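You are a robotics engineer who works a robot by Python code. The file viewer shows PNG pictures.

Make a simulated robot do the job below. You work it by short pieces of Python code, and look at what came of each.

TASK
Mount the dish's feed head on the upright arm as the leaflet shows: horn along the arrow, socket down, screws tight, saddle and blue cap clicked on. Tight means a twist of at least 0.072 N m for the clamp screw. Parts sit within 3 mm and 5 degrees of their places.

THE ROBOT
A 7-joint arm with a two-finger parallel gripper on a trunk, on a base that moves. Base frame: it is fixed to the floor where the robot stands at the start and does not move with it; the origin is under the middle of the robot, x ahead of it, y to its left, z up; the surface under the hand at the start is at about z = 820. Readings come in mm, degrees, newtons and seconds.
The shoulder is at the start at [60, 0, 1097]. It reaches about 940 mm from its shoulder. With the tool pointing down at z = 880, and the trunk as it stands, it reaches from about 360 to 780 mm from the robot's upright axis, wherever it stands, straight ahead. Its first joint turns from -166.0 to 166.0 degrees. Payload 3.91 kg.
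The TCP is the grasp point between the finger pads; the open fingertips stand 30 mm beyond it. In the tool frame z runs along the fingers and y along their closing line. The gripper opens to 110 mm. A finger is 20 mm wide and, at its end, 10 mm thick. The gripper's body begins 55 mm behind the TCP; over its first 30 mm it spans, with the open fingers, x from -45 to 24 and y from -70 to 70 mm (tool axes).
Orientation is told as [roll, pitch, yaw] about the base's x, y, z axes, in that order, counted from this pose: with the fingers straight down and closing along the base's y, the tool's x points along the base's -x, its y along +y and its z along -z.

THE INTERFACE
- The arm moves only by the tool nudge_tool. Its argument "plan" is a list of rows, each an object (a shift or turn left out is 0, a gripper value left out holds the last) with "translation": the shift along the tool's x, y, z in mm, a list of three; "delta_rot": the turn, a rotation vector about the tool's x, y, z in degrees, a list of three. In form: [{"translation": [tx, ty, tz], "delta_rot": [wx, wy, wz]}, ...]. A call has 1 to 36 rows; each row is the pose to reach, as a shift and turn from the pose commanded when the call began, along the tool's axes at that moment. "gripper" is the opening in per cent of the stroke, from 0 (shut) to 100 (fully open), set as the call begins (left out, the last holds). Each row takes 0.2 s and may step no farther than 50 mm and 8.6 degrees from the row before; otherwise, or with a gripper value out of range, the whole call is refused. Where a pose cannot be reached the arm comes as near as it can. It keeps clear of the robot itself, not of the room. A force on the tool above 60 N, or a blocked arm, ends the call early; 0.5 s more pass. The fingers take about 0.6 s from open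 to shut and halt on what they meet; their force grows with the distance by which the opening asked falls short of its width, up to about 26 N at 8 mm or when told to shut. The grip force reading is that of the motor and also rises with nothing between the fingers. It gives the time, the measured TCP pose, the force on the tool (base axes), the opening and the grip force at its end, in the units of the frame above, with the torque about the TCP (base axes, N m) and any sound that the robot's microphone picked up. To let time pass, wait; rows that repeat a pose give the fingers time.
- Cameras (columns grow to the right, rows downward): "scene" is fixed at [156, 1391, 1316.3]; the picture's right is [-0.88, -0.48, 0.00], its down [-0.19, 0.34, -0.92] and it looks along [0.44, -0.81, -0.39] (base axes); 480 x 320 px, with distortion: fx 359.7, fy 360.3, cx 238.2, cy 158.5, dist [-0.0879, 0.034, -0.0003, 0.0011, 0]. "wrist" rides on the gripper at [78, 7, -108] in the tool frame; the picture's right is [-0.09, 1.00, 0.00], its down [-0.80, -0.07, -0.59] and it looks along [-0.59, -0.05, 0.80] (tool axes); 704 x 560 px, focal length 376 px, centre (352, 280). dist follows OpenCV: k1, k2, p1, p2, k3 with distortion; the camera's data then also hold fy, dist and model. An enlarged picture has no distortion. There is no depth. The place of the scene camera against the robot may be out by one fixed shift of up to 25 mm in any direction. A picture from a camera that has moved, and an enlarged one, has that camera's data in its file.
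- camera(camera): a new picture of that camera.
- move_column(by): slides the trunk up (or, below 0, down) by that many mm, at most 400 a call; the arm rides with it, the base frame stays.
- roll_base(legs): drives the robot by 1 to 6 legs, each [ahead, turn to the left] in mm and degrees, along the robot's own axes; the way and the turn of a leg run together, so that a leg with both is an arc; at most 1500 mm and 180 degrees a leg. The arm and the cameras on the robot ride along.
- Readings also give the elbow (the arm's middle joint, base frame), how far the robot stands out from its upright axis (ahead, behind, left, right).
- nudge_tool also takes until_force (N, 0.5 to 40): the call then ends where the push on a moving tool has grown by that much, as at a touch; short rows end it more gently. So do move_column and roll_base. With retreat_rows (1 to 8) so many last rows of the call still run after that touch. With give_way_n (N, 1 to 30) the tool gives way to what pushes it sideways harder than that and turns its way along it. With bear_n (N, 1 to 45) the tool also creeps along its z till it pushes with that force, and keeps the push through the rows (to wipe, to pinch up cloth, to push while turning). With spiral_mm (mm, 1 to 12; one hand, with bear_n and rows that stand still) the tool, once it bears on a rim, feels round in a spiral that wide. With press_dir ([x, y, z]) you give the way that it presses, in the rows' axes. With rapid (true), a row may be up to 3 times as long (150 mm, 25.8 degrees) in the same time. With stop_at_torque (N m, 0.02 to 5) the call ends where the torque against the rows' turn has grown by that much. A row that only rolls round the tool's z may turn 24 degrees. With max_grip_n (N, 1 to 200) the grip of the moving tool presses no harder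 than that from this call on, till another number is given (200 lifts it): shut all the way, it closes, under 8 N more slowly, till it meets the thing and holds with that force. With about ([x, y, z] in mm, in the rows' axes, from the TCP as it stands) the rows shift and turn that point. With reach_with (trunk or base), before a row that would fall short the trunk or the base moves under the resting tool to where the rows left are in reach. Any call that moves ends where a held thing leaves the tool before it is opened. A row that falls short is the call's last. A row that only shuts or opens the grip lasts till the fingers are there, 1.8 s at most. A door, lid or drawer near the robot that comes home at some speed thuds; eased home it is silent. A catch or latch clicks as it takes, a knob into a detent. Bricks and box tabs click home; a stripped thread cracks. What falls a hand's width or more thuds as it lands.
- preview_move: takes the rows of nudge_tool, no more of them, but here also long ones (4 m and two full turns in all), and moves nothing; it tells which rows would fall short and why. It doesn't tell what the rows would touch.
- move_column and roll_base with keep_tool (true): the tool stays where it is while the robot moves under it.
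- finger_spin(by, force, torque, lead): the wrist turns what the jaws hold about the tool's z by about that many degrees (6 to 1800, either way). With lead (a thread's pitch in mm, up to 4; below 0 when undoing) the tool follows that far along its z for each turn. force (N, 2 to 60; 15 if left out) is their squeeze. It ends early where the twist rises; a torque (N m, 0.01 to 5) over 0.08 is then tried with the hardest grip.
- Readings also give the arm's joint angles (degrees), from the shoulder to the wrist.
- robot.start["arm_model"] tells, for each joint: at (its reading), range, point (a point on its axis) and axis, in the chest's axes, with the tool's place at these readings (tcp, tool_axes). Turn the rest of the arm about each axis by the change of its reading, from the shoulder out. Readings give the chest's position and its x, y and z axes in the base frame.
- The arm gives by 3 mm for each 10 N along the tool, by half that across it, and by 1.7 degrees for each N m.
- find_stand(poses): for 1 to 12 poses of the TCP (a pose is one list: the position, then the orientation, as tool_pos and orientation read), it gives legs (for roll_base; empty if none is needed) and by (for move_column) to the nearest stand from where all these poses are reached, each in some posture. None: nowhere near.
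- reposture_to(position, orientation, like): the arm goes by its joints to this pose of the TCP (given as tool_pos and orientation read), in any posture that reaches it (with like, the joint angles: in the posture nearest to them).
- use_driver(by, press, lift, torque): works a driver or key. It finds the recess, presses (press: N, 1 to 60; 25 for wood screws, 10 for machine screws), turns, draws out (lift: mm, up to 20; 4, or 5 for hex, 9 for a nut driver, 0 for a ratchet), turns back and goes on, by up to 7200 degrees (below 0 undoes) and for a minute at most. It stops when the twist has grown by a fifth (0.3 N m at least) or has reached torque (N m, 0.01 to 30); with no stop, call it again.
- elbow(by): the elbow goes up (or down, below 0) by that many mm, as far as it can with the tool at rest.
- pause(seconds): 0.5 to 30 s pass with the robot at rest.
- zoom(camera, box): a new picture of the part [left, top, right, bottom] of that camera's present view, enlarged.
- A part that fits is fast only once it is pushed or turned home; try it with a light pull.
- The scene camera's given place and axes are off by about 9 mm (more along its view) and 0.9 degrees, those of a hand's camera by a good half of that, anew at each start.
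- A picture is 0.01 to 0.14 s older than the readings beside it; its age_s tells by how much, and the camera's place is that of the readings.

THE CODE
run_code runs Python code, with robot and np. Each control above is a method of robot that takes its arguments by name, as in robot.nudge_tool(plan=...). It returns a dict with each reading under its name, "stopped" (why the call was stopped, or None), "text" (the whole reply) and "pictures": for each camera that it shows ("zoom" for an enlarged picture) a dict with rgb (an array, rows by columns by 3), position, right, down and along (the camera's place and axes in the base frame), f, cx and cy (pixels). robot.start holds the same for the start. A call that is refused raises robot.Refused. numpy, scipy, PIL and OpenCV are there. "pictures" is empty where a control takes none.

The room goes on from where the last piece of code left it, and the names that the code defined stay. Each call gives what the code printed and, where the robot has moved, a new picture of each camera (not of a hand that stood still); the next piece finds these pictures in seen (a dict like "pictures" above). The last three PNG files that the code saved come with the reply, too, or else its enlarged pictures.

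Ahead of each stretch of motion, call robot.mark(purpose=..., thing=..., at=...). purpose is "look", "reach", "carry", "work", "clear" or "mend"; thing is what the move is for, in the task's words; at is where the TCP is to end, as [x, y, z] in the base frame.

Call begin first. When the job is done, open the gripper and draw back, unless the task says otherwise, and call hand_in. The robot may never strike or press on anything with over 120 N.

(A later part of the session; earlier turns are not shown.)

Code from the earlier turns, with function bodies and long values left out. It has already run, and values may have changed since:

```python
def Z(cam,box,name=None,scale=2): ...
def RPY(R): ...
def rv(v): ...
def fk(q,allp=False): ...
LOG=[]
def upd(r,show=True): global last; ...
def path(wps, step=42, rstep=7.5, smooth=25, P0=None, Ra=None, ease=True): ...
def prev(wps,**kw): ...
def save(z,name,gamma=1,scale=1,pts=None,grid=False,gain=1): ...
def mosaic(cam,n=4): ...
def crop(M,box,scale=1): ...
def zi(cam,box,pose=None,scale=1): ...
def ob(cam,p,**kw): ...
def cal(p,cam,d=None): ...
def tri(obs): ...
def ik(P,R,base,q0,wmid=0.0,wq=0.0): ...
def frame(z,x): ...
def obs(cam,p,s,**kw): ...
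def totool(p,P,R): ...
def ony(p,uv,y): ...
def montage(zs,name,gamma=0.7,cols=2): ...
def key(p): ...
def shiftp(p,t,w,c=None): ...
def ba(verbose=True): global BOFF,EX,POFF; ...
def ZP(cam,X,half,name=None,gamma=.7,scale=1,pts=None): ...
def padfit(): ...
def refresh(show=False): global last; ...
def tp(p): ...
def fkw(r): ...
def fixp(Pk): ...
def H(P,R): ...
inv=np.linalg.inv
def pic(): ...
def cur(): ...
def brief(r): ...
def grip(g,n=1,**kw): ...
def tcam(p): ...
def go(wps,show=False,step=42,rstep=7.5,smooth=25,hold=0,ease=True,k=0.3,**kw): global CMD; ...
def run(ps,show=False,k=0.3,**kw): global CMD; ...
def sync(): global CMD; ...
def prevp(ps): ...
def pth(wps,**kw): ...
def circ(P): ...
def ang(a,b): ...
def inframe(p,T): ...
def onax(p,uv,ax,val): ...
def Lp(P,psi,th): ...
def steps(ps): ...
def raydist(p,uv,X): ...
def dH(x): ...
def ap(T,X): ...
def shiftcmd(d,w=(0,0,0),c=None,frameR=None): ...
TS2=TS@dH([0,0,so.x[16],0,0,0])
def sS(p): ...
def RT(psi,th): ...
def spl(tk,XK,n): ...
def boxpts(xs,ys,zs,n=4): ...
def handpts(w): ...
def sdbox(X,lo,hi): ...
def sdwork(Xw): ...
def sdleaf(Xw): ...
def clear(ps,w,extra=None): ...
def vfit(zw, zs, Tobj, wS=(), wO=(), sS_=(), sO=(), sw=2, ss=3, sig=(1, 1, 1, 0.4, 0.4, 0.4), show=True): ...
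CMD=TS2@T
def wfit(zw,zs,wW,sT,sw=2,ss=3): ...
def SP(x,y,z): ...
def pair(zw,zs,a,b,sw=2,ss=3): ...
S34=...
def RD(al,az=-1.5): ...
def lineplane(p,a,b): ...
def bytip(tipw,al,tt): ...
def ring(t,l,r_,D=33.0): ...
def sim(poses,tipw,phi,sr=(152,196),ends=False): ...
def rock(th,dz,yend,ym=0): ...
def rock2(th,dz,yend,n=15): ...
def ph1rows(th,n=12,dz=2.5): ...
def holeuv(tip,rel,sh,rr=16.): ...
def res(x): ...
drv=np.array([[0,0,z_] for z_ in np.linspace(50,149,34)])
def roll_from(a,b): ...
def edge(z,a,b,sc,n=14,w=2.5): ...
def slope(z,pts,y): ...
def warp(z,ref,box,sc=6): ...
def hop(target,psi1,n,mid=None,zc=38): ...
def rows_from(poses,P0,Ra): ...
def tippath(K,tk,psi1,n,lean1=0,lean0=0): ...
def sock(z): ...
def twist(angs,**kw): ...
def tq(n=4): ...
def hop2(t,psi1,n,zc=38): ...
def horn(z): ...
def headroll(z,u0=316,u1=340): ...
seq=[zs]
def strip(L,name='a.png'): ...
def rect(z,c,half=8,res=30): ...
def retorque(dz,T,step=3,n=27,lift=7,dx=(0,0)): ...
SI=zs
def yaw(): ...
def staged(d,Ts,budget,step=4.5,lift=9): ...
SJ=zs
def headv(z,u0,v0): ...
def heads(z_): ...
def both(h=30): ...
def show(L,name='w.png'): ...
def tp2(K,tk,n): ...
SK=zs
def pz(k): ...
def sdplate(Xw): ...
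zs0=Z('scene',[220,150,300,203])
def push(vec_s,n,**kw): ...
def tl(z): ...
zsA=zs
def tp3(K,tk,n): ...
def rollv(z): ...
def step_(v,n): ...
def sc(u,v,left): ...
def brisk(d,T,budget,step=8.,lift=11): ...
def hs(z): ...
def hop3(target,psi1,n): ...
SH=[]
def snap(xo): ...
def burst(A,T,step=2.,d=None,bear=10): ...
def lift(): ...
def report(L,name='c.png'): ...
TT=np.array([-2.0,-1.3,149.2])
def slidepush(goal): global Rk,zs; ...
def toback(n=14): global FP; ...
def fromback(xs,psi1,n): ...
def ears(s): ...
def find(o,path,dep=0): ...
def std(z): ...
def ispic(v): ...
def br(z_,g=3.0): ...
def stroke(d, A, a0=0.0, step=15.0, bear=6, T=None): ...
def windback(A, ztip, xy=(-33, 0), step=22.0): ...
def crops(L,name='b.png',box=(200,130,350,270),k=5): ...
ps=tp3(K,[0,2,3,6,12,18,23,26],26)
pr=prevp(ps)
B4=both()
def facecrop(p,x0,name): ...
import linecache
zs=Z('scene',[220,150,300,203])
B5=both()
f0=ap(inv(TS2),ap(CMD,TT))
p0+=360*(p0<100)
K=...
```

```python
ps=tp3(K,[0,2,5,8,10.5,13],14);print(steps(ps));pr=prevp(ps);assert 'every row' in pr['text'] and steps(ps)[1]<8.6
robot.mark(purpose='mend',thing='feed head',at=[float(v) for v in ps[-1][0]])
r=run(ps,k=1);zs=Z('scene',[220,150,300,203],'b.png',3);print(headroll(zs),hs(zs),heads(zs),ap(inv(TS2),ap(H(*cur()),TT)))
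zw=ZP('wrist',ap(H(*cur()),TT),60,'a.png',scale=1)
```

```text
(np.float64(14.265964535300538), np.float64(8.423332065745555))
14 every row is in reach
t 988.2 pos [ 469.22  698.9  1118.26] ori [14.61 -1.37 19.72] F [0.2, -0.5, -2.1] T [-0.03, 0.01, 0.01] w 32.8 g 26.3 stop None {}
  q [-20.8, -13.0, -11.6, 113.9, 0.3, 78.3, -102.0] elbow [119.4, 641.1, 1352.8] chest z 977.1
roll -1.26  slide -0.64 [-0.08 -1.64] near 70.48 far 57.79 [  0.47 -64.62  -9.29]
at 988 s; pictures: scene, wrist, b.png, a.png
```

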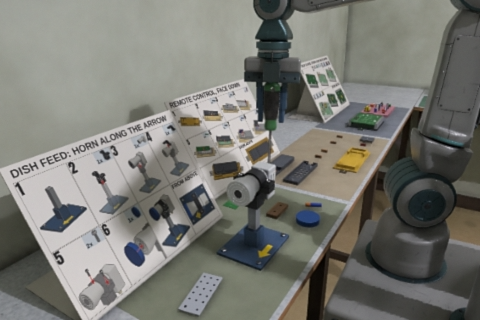

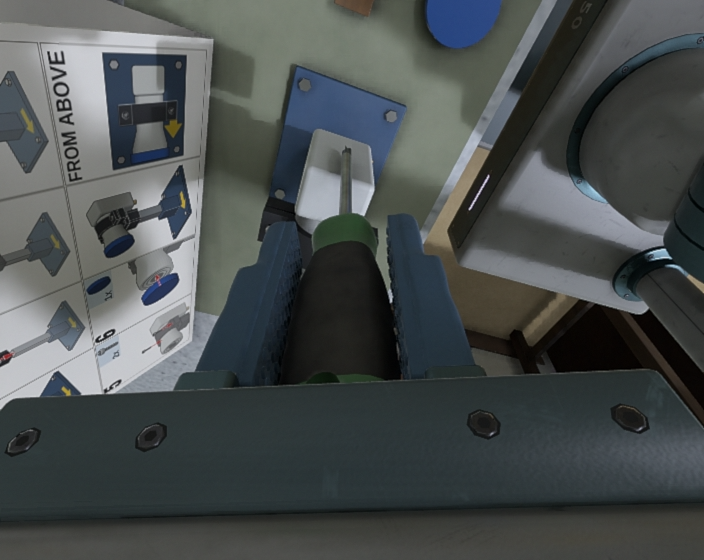

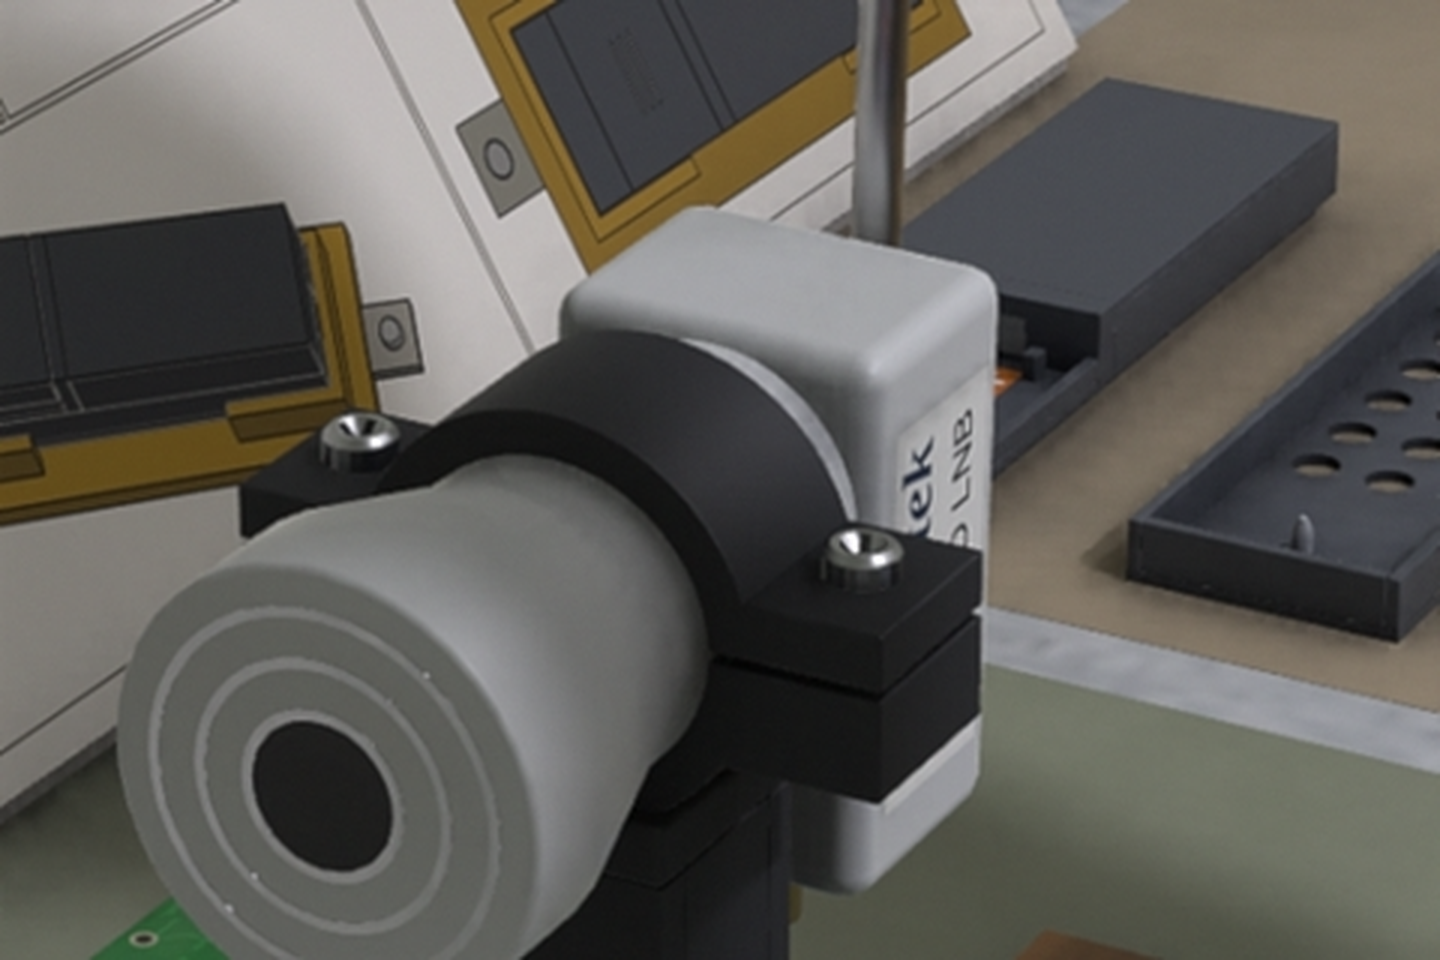

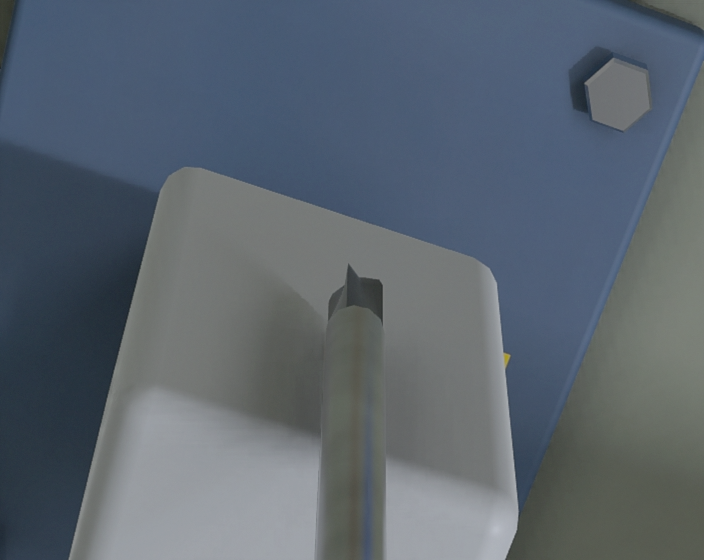

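```python
Rk=cur()[1].T@TS2[:3,:3]
def slide(z_): return (hs(z_)[1]+float(headroll(z_).split()[3]))/2
s=4.6
for i in range(4):
    r=step_([0,s,0],max(3,int(s*1.3)));zs=Z('scene',[220,150,300,203]);sl=slide(zs);print(r['t'],r['force'],headroll(zs),hs(zs),heads(zs),sl)
    if sl>.6 or -r['force'][1]>5: break
    s=float(np.clip(1.0-sl,.6,1.5))
sync();save(zs,'b.png',gamma=.7,scale=3)
```

```text
989.6 [-0.1, -1.5, -1.9] roll -1.19  slide -0.48 [-0.14 -1.59] near 70.49 far 57.79 -1.0366025393277505
990.8 [-0.1, -3.5, -1.8] roll -1.02  slide -0.03 [-0.2  -1.02] near 70.49 far 57.79 -0.524751156020343
992.4 [-0.7, -2.8, -1.2] roll -0.83  slide 0.72 [-0.01  0.02] near 70.49 far 57.79 0.3681584307318394
993.2 [0.3, -2.1, -1.3] roll -0.84  slide 1.11 [0.01 0.5 ] near 70.49 far 57.79 0.80540741151156
at 993 s; pictures: scene, wrist, b.png
```

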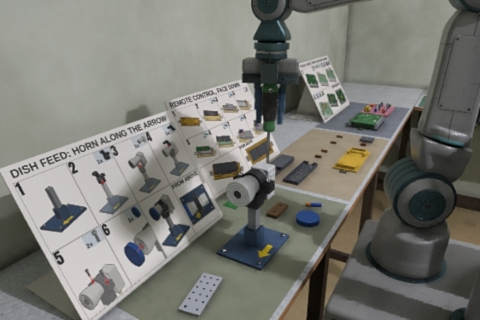

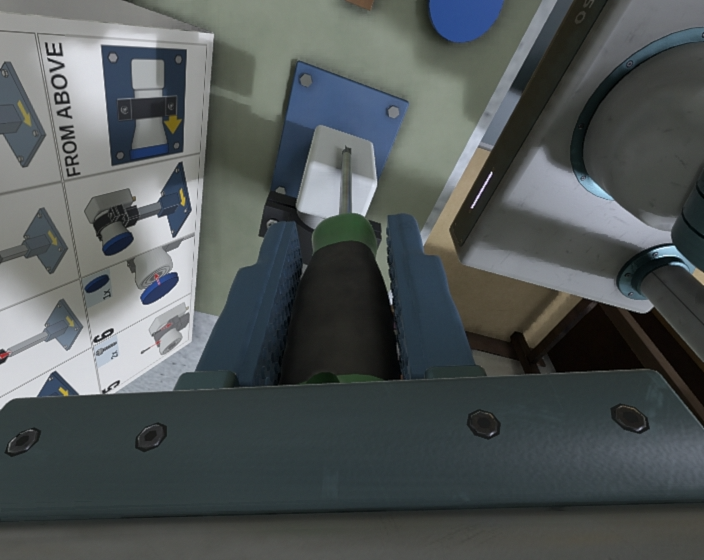

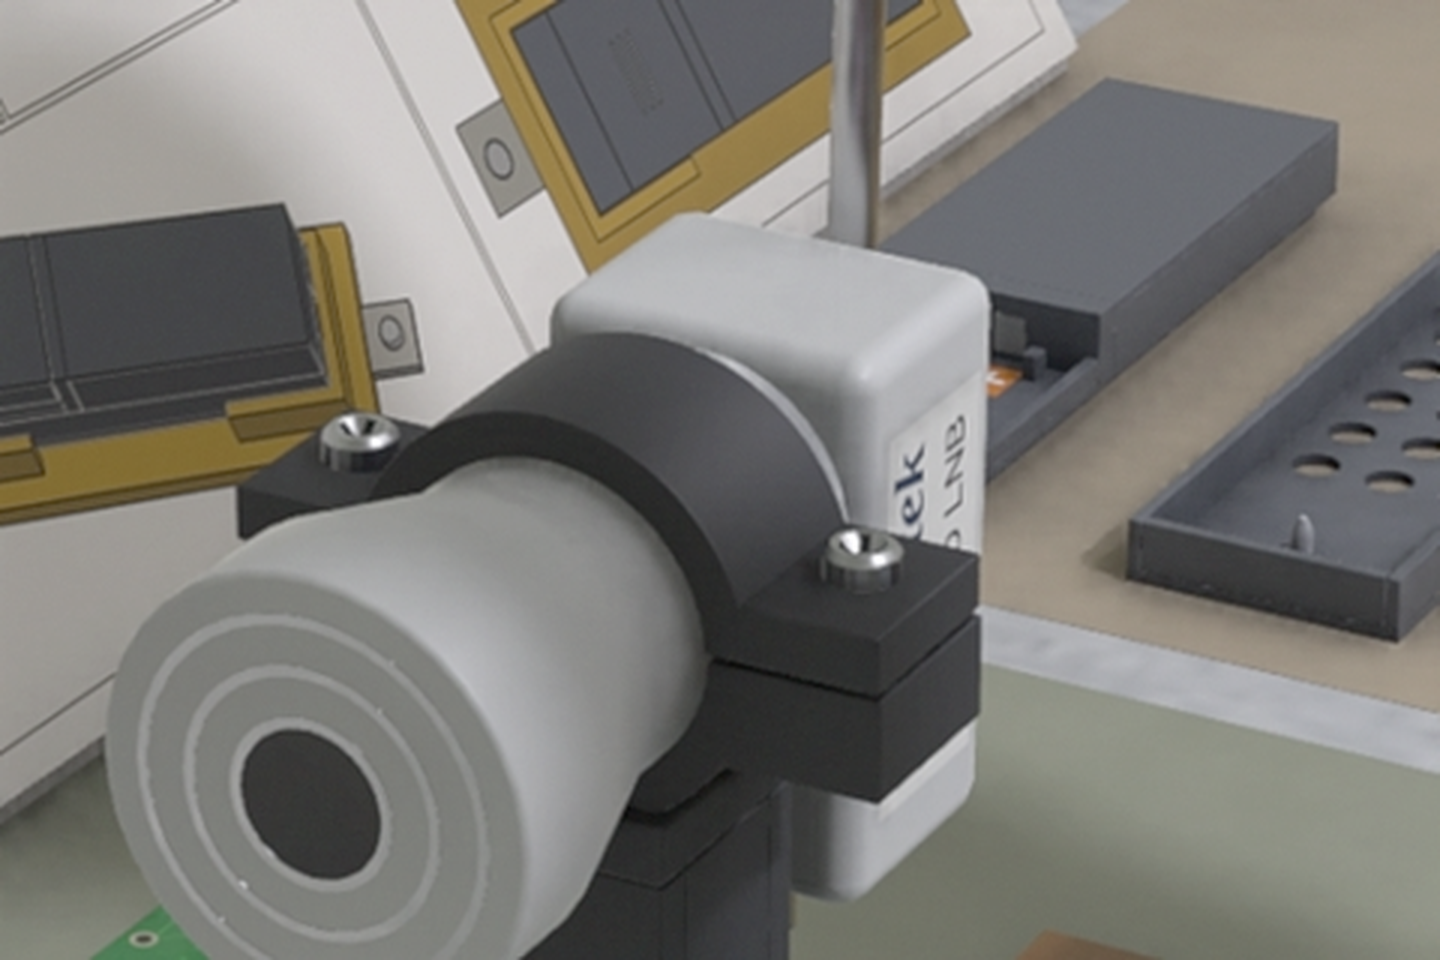

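```python
f0=ap(inv(TS2),ap(CMD,TT));p0=yaw()%360
K=[np.r_[f0,p0,3,0],[2,-67,4,p0-3,2,0],[10,-64,34,p0-12,1,0],[30,-30,38,p0-27,0,0],[33.3,-6,27,249,0,0],[33,-1.5,16.5,247,0,0]]
ps=tp3(K,[0,2,4.5,7.5,10,12],12);print(steps(ps),clear(ps,33.2,drv)[:,0].round(1));pr=prevp(ps);assert 'every row' in pr['text'] and steps(ps)[1]<8.6
robot.mark(purpose='reach',thing='clamp screw',at=[float(v) for v in ps[-1][0]])
r=run(ps,k=1)
zw=ZP('wrist',ap(H(*cur()),TT),30,'a.png',scale=2);zs=Z('scene',[220,150,300,203],'b.png',3)
print(headroll(zs),hs(zs),heads(zs));B6=both();show([B5,B6])
```

```text
clearance work/leaflet/table [  8.91 165.14 155.31] [ 0 11  0]
(np.float64(16.668516933421948), np.float64(6.5302552180245)) [ 8.9 11.3 10.7 10.5 10.9 11.1 13.  13.7 13.8 12.2 10.4 10.1]
12 every row is in reach
t 996.1 pos [ 506.9   767.87 1144.84] ori [ 12.93   0.26 -22.55] F [0.4, 0.5, -0.2] T [0.01, 0.05, 0.01] w 32.8 g 26.7 stop None {}
  q [-20.2, -5.1, -1.7, 102.5, 0.8, 82.2, -50.5] elbow [168.4, 663.8, 1357.8] chest z 977.1
roll -0.88  slide 1.37 [-0.03  0.74] near 70.48 far 57.78
at 996 s; pictures: scene, wrist, a.png, b.png, w.png
```

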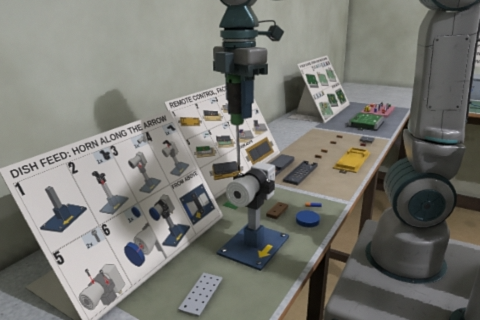

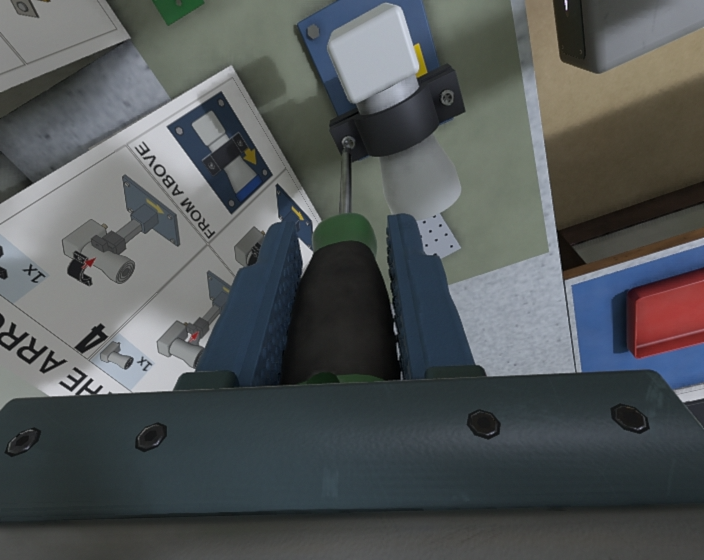

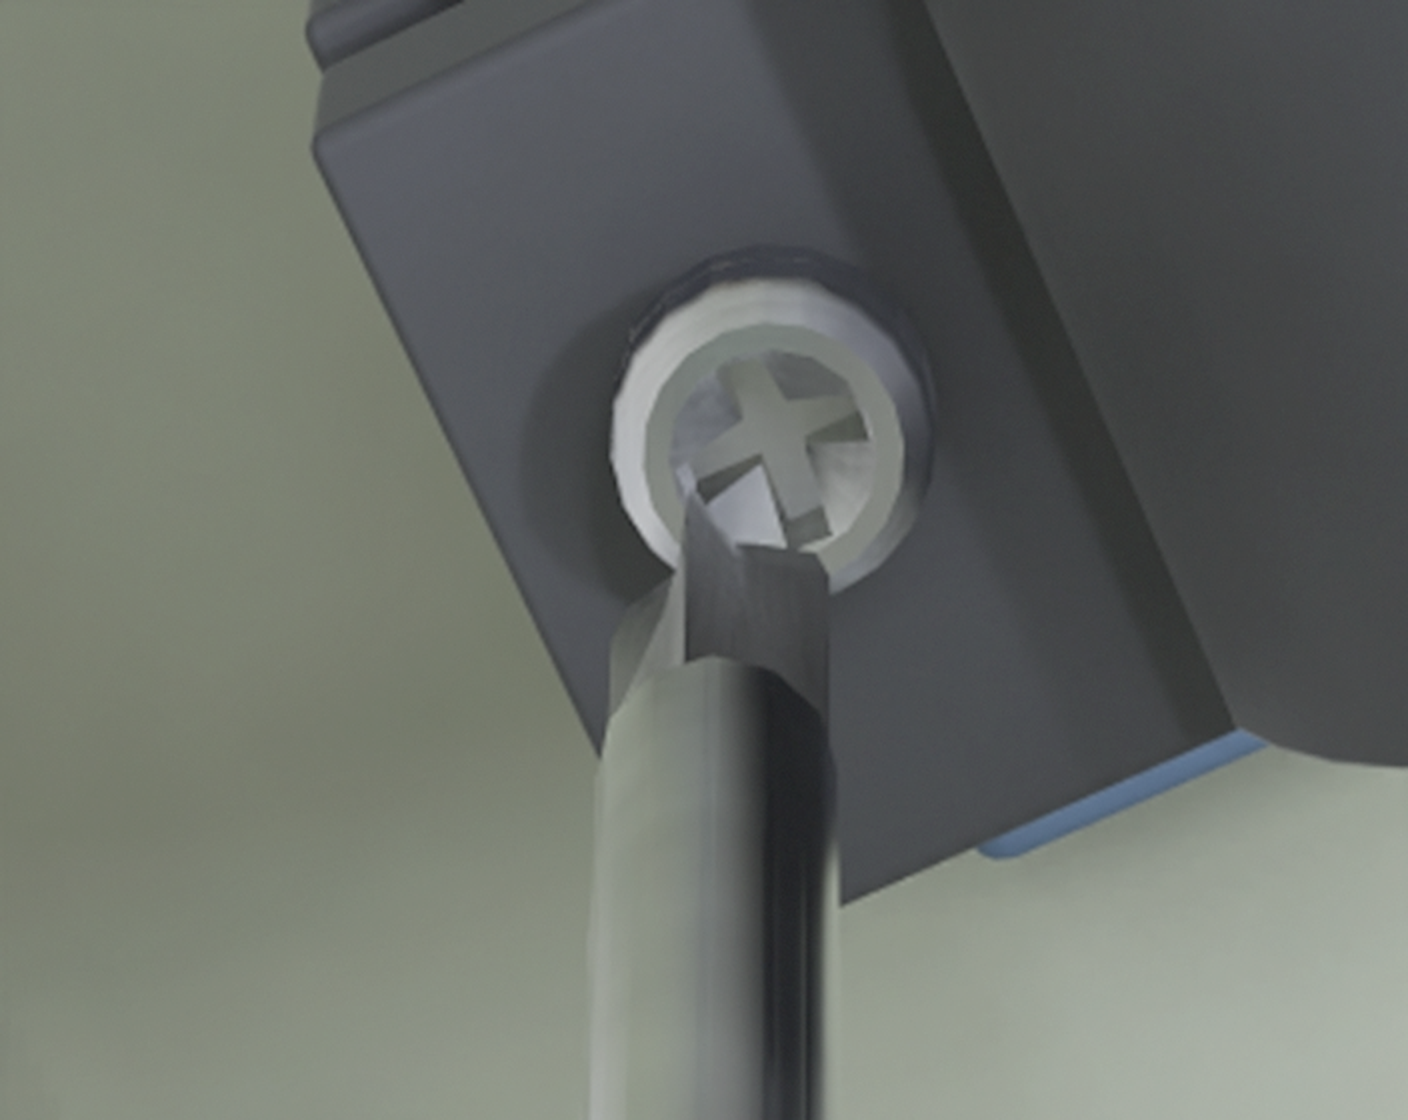

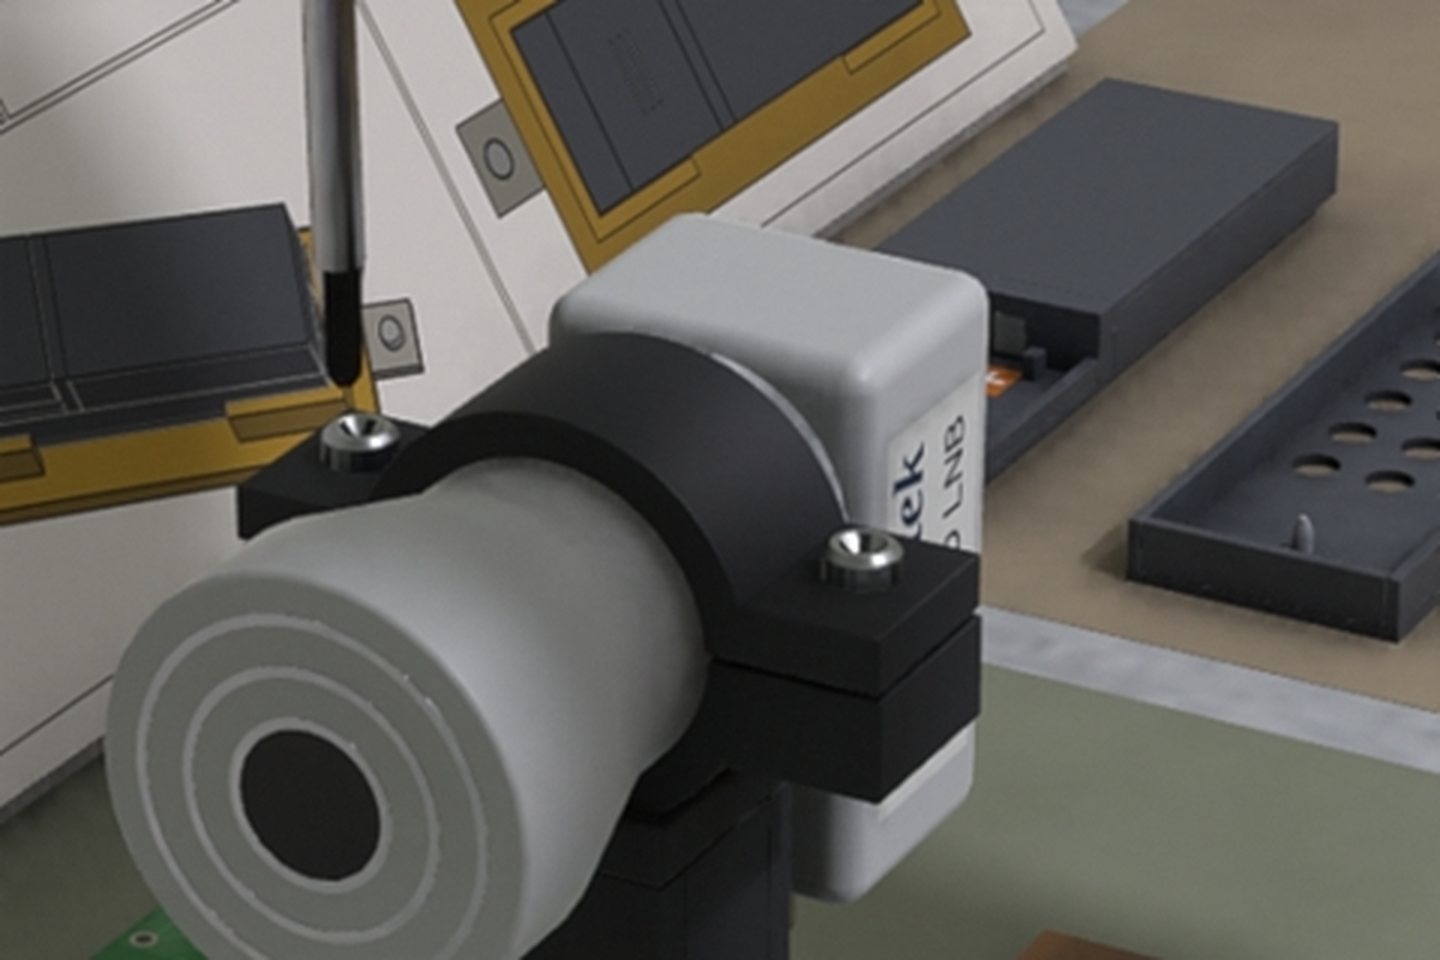

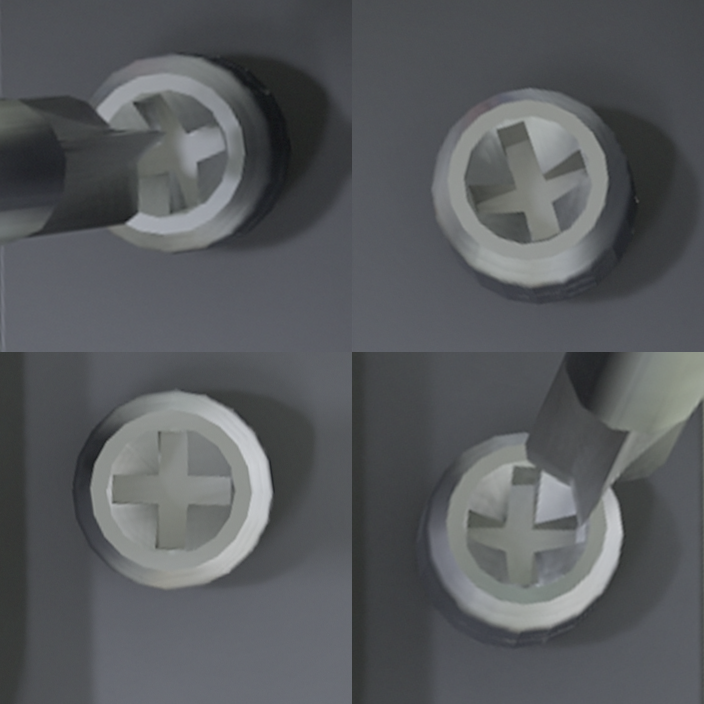

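```python
Xh=pair(zw,zs,(773,452),(360,427))[0];Xt=pair(zw,zs,(720,566),(345,387))[0];print(Xh,Xt)
d=CMD[:3,:3].T@TS2[:3,:3]@(Xh-Xt);print(d)
robot.mark(purpose='work',thing='clamp screw',at=[float(v) for v in SP(33,0,159)])
n0=len(SH)
r=burst(104,.09,step=3.25,d=d,bear=9);snap(-33)
if r['stopped']: lift();B7=both();show([B6,B7])
report(SH[n0:])
```

```text
[32.91  0.07 12.  ] [34.66  0.73 17.07]
[1.29 1.39 5.05]
T 0.09 turned 88.7 1003.1 [-1.1, 0.7, 0.4] [0.05, 0.07, 0.03] stopped in row 33: t None q7 38.6
1003.1 -21.8 roll 0.05  slide 1.85 [-0.13  0.87] near 70.48 far 57.93
at 1004 s; pictures: scene, wrist, w.png, c.png
```

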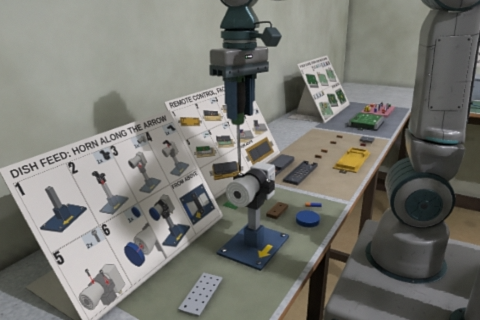

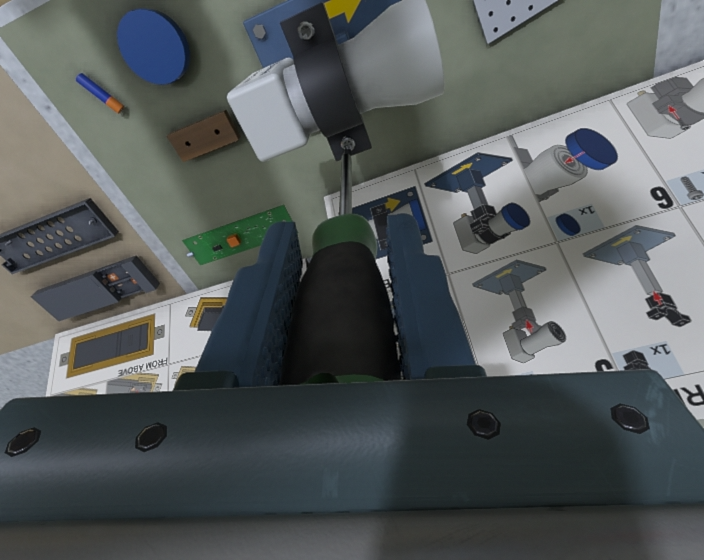

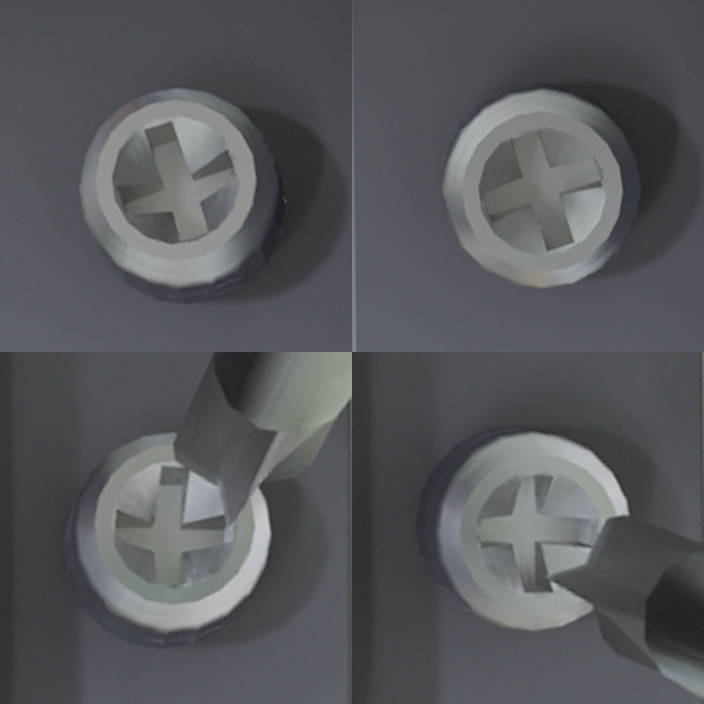

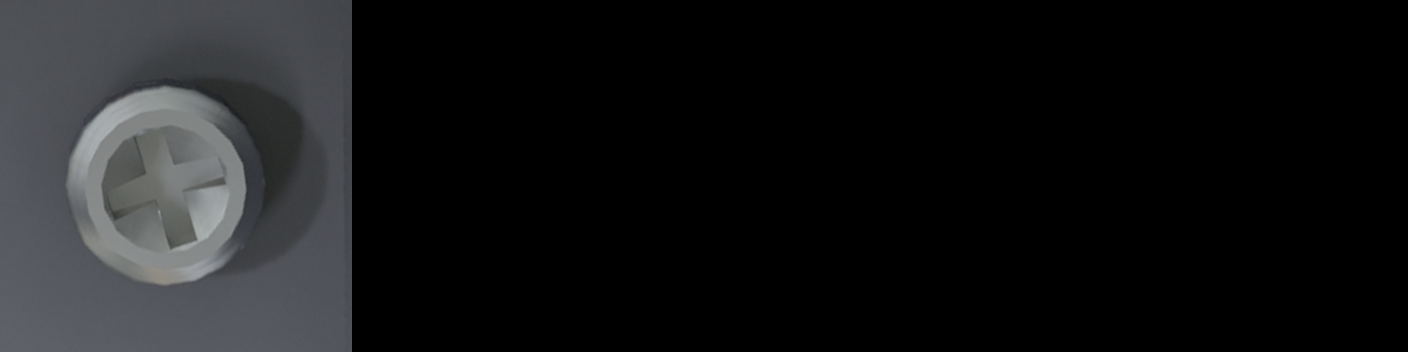

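```python
sync();f0=ap(inv(TS2),ap(CMD,TT));p0=yaw()%360
K=[np.r_[f0,p0,0,0],[32,-8,33,p0+5,0,0],[0,-26,41,p0+18,0,-1],[-33,-30,26,p0+30,0,-3],[-32.5,-30,-25,p0+42,0,-5],[-29,-30,-47,p0+48,0,-5],[-25.6,-30,-48.5,p0+48,0,-5]]
ps=tp3(K,[0,2,4.5,7,10,12.5,16],16);print(steps(ps),clear(ps,33.2,drv)[:,0].round(1));pr=prevp(ps);assert 'every row' in pr['text'] and steps(ps)[1]<8.6
robot.mark(purpose='mend',thing='feed head',at=[float(v) for v in ps[-1][0]])
r=run(ps,k=1);zs=Z('scene',[220,150,300,203],'b.png',3);print(headroll(zs,320,342),hs(zs),heads(zs),ap(inv(TS2),ap(H(*cur()),TT)))
```

```text
clearance work/leaflet/table [  5.99 169.21 110.16] [15  0 15]
(np.float64(20.343109193466226), np.float64(5.761142762675917)) [11.9 15.3 14.9 14.7 14.3  9.8 13.3 13.3 13.1 12.9 11.8 10.1  8.8  7.8  6.8  6. ]
16 every row is in reach
t 1007.6 pos [ 430.2   745.75 1078.17] ori [ 16.18  -2.53 -60.43] F [-0.3, -0.7, -0.4] T [0.0, 0.02, 0.0] w 32.8 g 26.2 stop None {}
  q [-21.5, -18.5, -0.9, 125.5, -2.0, 68.4, -10.0] elbow [86.3, 637.2, 1348.9] chest z 977.1
roll 0.05  slide 1.80 [-0.2   0.88] near 70.48 far 57.91 [-27.09 -29.48 -48.97]
at 1008 s; pictures: scene, wrist, b.png
```

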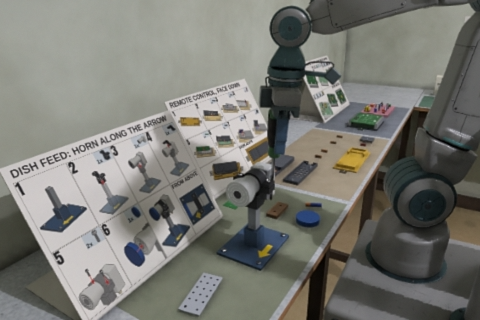

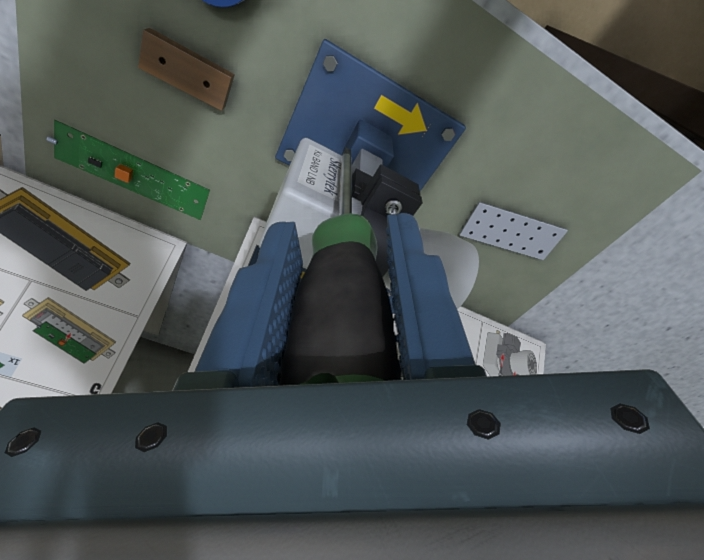

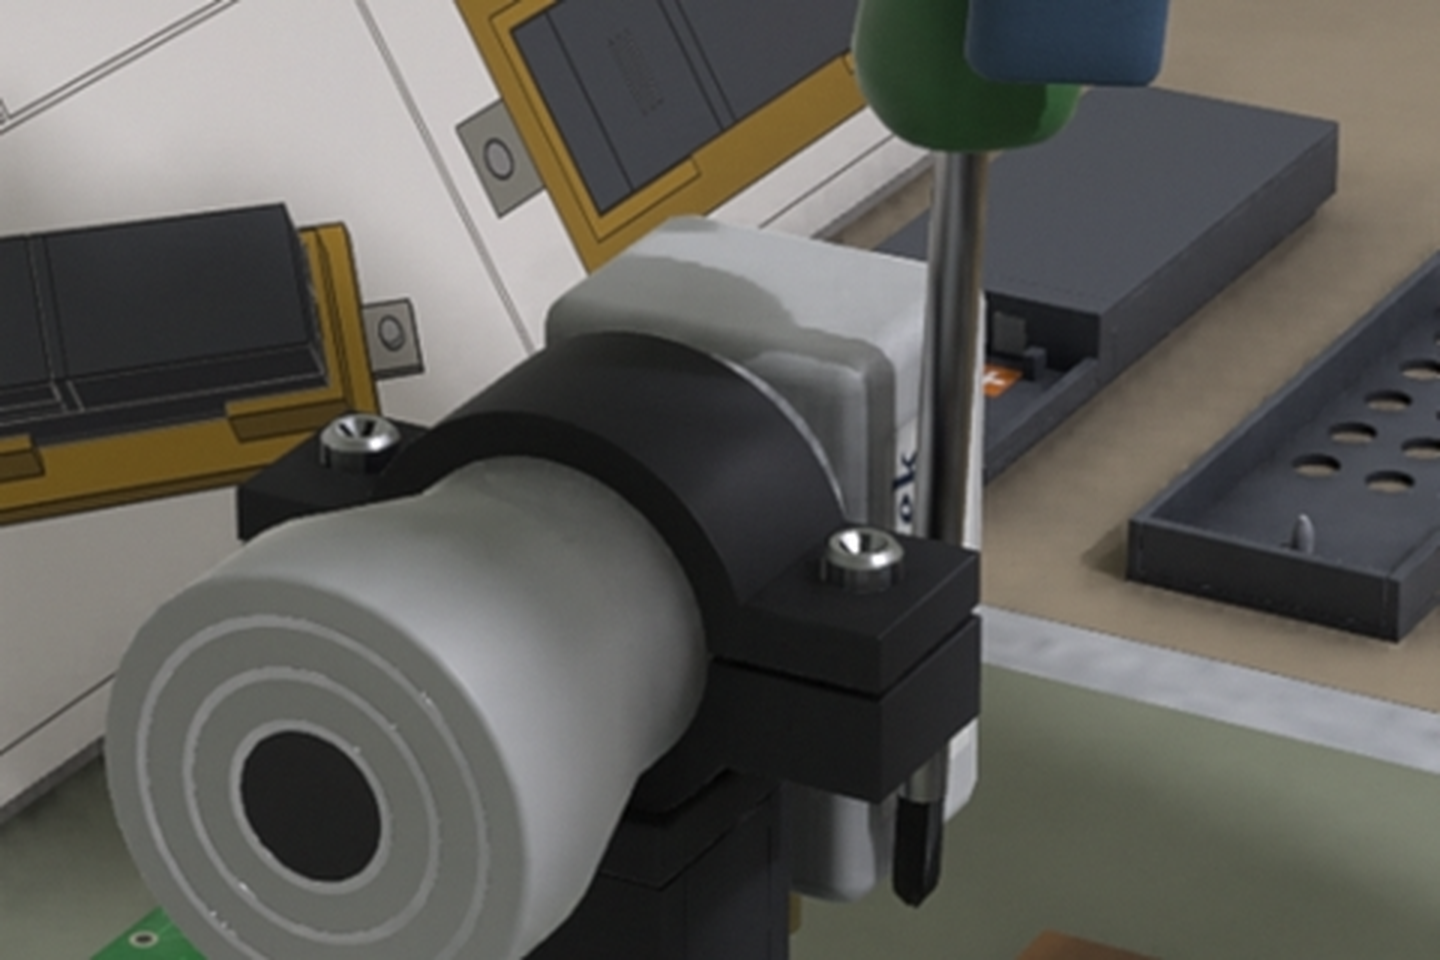

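```python
Rk=cur()[1].T@TS2[:3,:3];s=2.4
for i in range(6):
    r=step_([s,0,0],max(2,int(s*2)));zs=Z('scene',[220,150,300,203]);hr=headroll(zs,317,342);ro=float(hr.split()[1]);print(r['t'],r['force'],hr,hs(zs),heads(zs))
    if ro<-2.05 or -r['force'][0]>5: break
    s=float(np.clip((ro+2.4)*.75,.4,1.3))
sync();save(zs,'b.png',gamma=.7,scale=3)
```

```text
1008.8 [-1.0, 0.4, -1.0] roll -0.12  slide 2.07 [-0.33  0.92] near 70.49 far 57.91
1009.5 [-1.6, 0.6, -1.1] roll -0.45  slide 2.16 [-0.38  0.86] near 70.48 far 57.92
1010.5 [-3.4, 0.4, -1.0] roll -1.04  slide 2.41 [-0.56  0.81] near 70.48 far 57.91
1011.5 [-2.6, 1.2, -0.6] roll -2.56  slide 2.39 [-0.54  0.93] near 70.48 far 57.92
at 1012 s; pictures: scene, wrist, b.png
```

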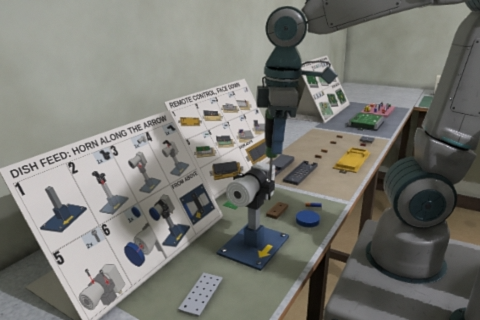

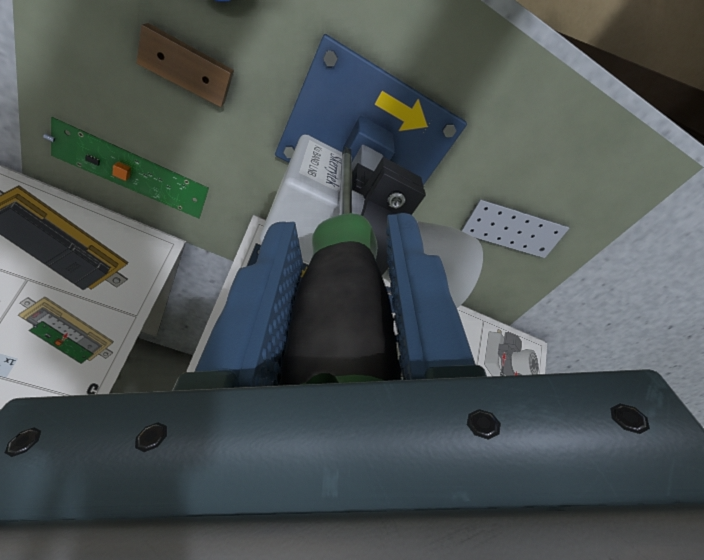

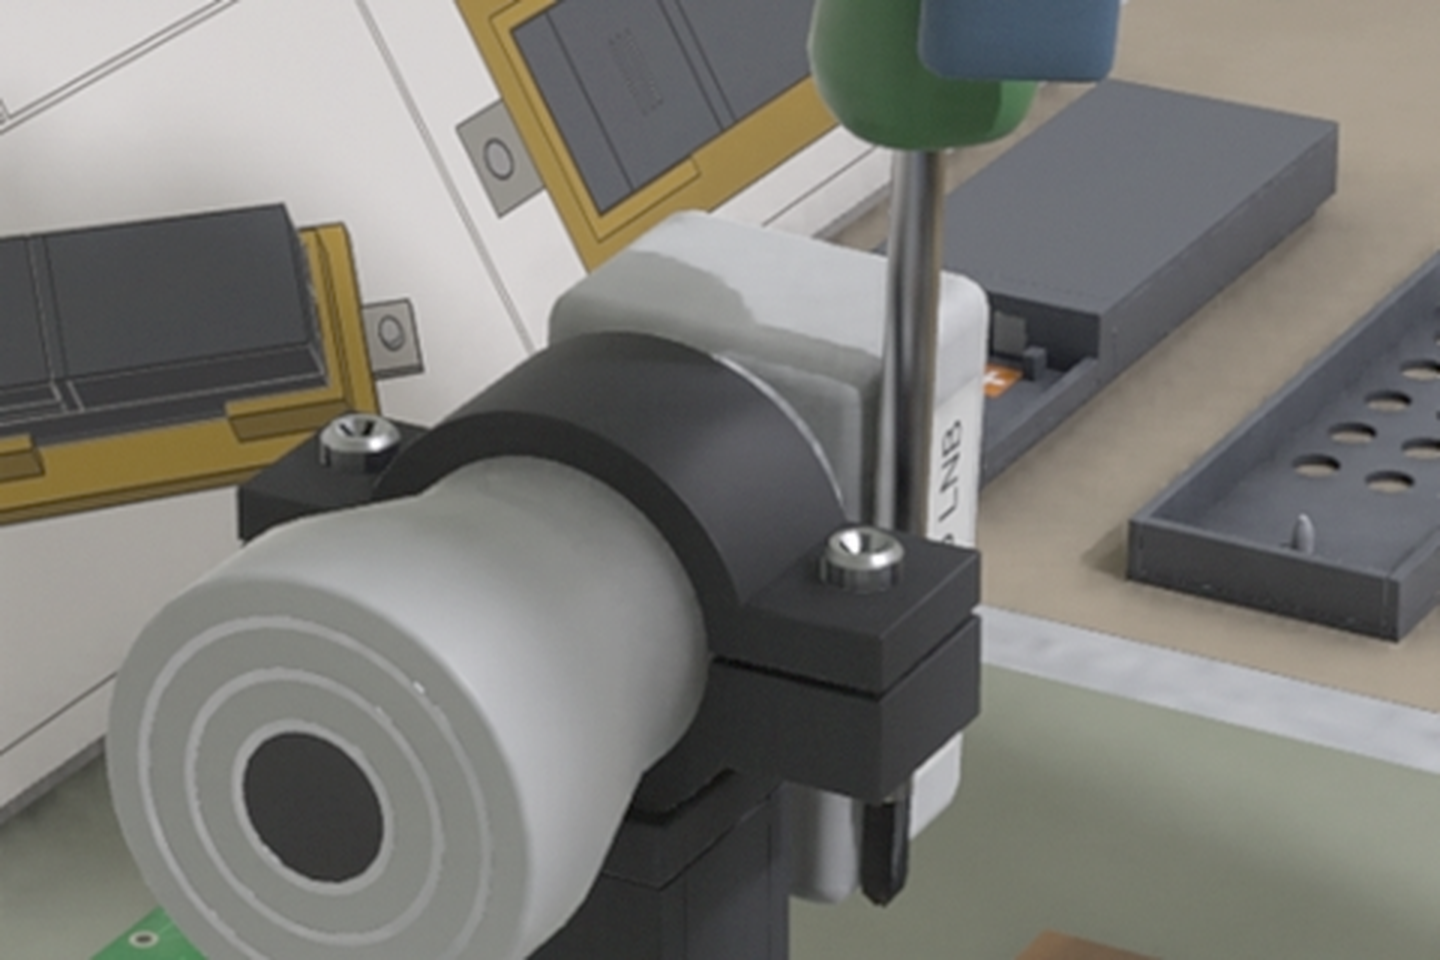

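```python
f0=ap(inv(TS2),ap(CMD,TT));p0=yaw()%360
K=[np.r_[f0,p0,0,-5],[-33,-30,-45,p0,0,-5],[-37,-27,5,p0-12,0,-2],[-35,-14,25,p0-24,0,0],[-35,-2,23,177,0,0],[-35,0,16.5,175,0,0]]
ps=tp3(K,[0,2,5.5,8,10,12],12);print(steps(ps),clear(ps,33.2,drv)[:,0].round(1));pr=prevp(ps);assert 'every row' in pr['text'] and steps(ps)[1]<8.6
robot.mark(purpose='reach',thing='clamp screw',at=[float(v) for v in ps[-1][0]])
r=run(ps,k=1)
zw=ZP('wrist',ap(H(*cur()),TT),30,'a.png',scale=2);zs=Z('scene',[220,150,300,203],'b.png',3)
print(headroll(zs),hs(zs),heads(zs))
```

```text
clearance work/leaflet/table [  9.22 188.12 110.75] [0 0 0]
(np.float64(17.50664099969201), np.float64(5.0620884424560515)) [ 9.2 13.4 15.2 15.7 14.3 15.9 16.4 16.7 16.5 16.2 16.  16. ]
12 every row is in reach
t 1014.4 pos [ 436.46  776.51 1146.3 ] ori [ 12.89   0.05 -94.74] F [0.1, -0.5, -0.9] T [0.0, -0.02, 0.02] w 32.8 g 25.9 stop None {}
  q [-15.7, -15.2, 6.9, 111.6, 1.5, 82.7, 25.3] elbow [102.7, 656.4, 1353.7] chest z 977.1
roll -2.70  slide 2.31 [-0.48  0.94] near 70.48 far 57.92
at 1014 s; pictures: scene, wrist, a.png, b.png
```

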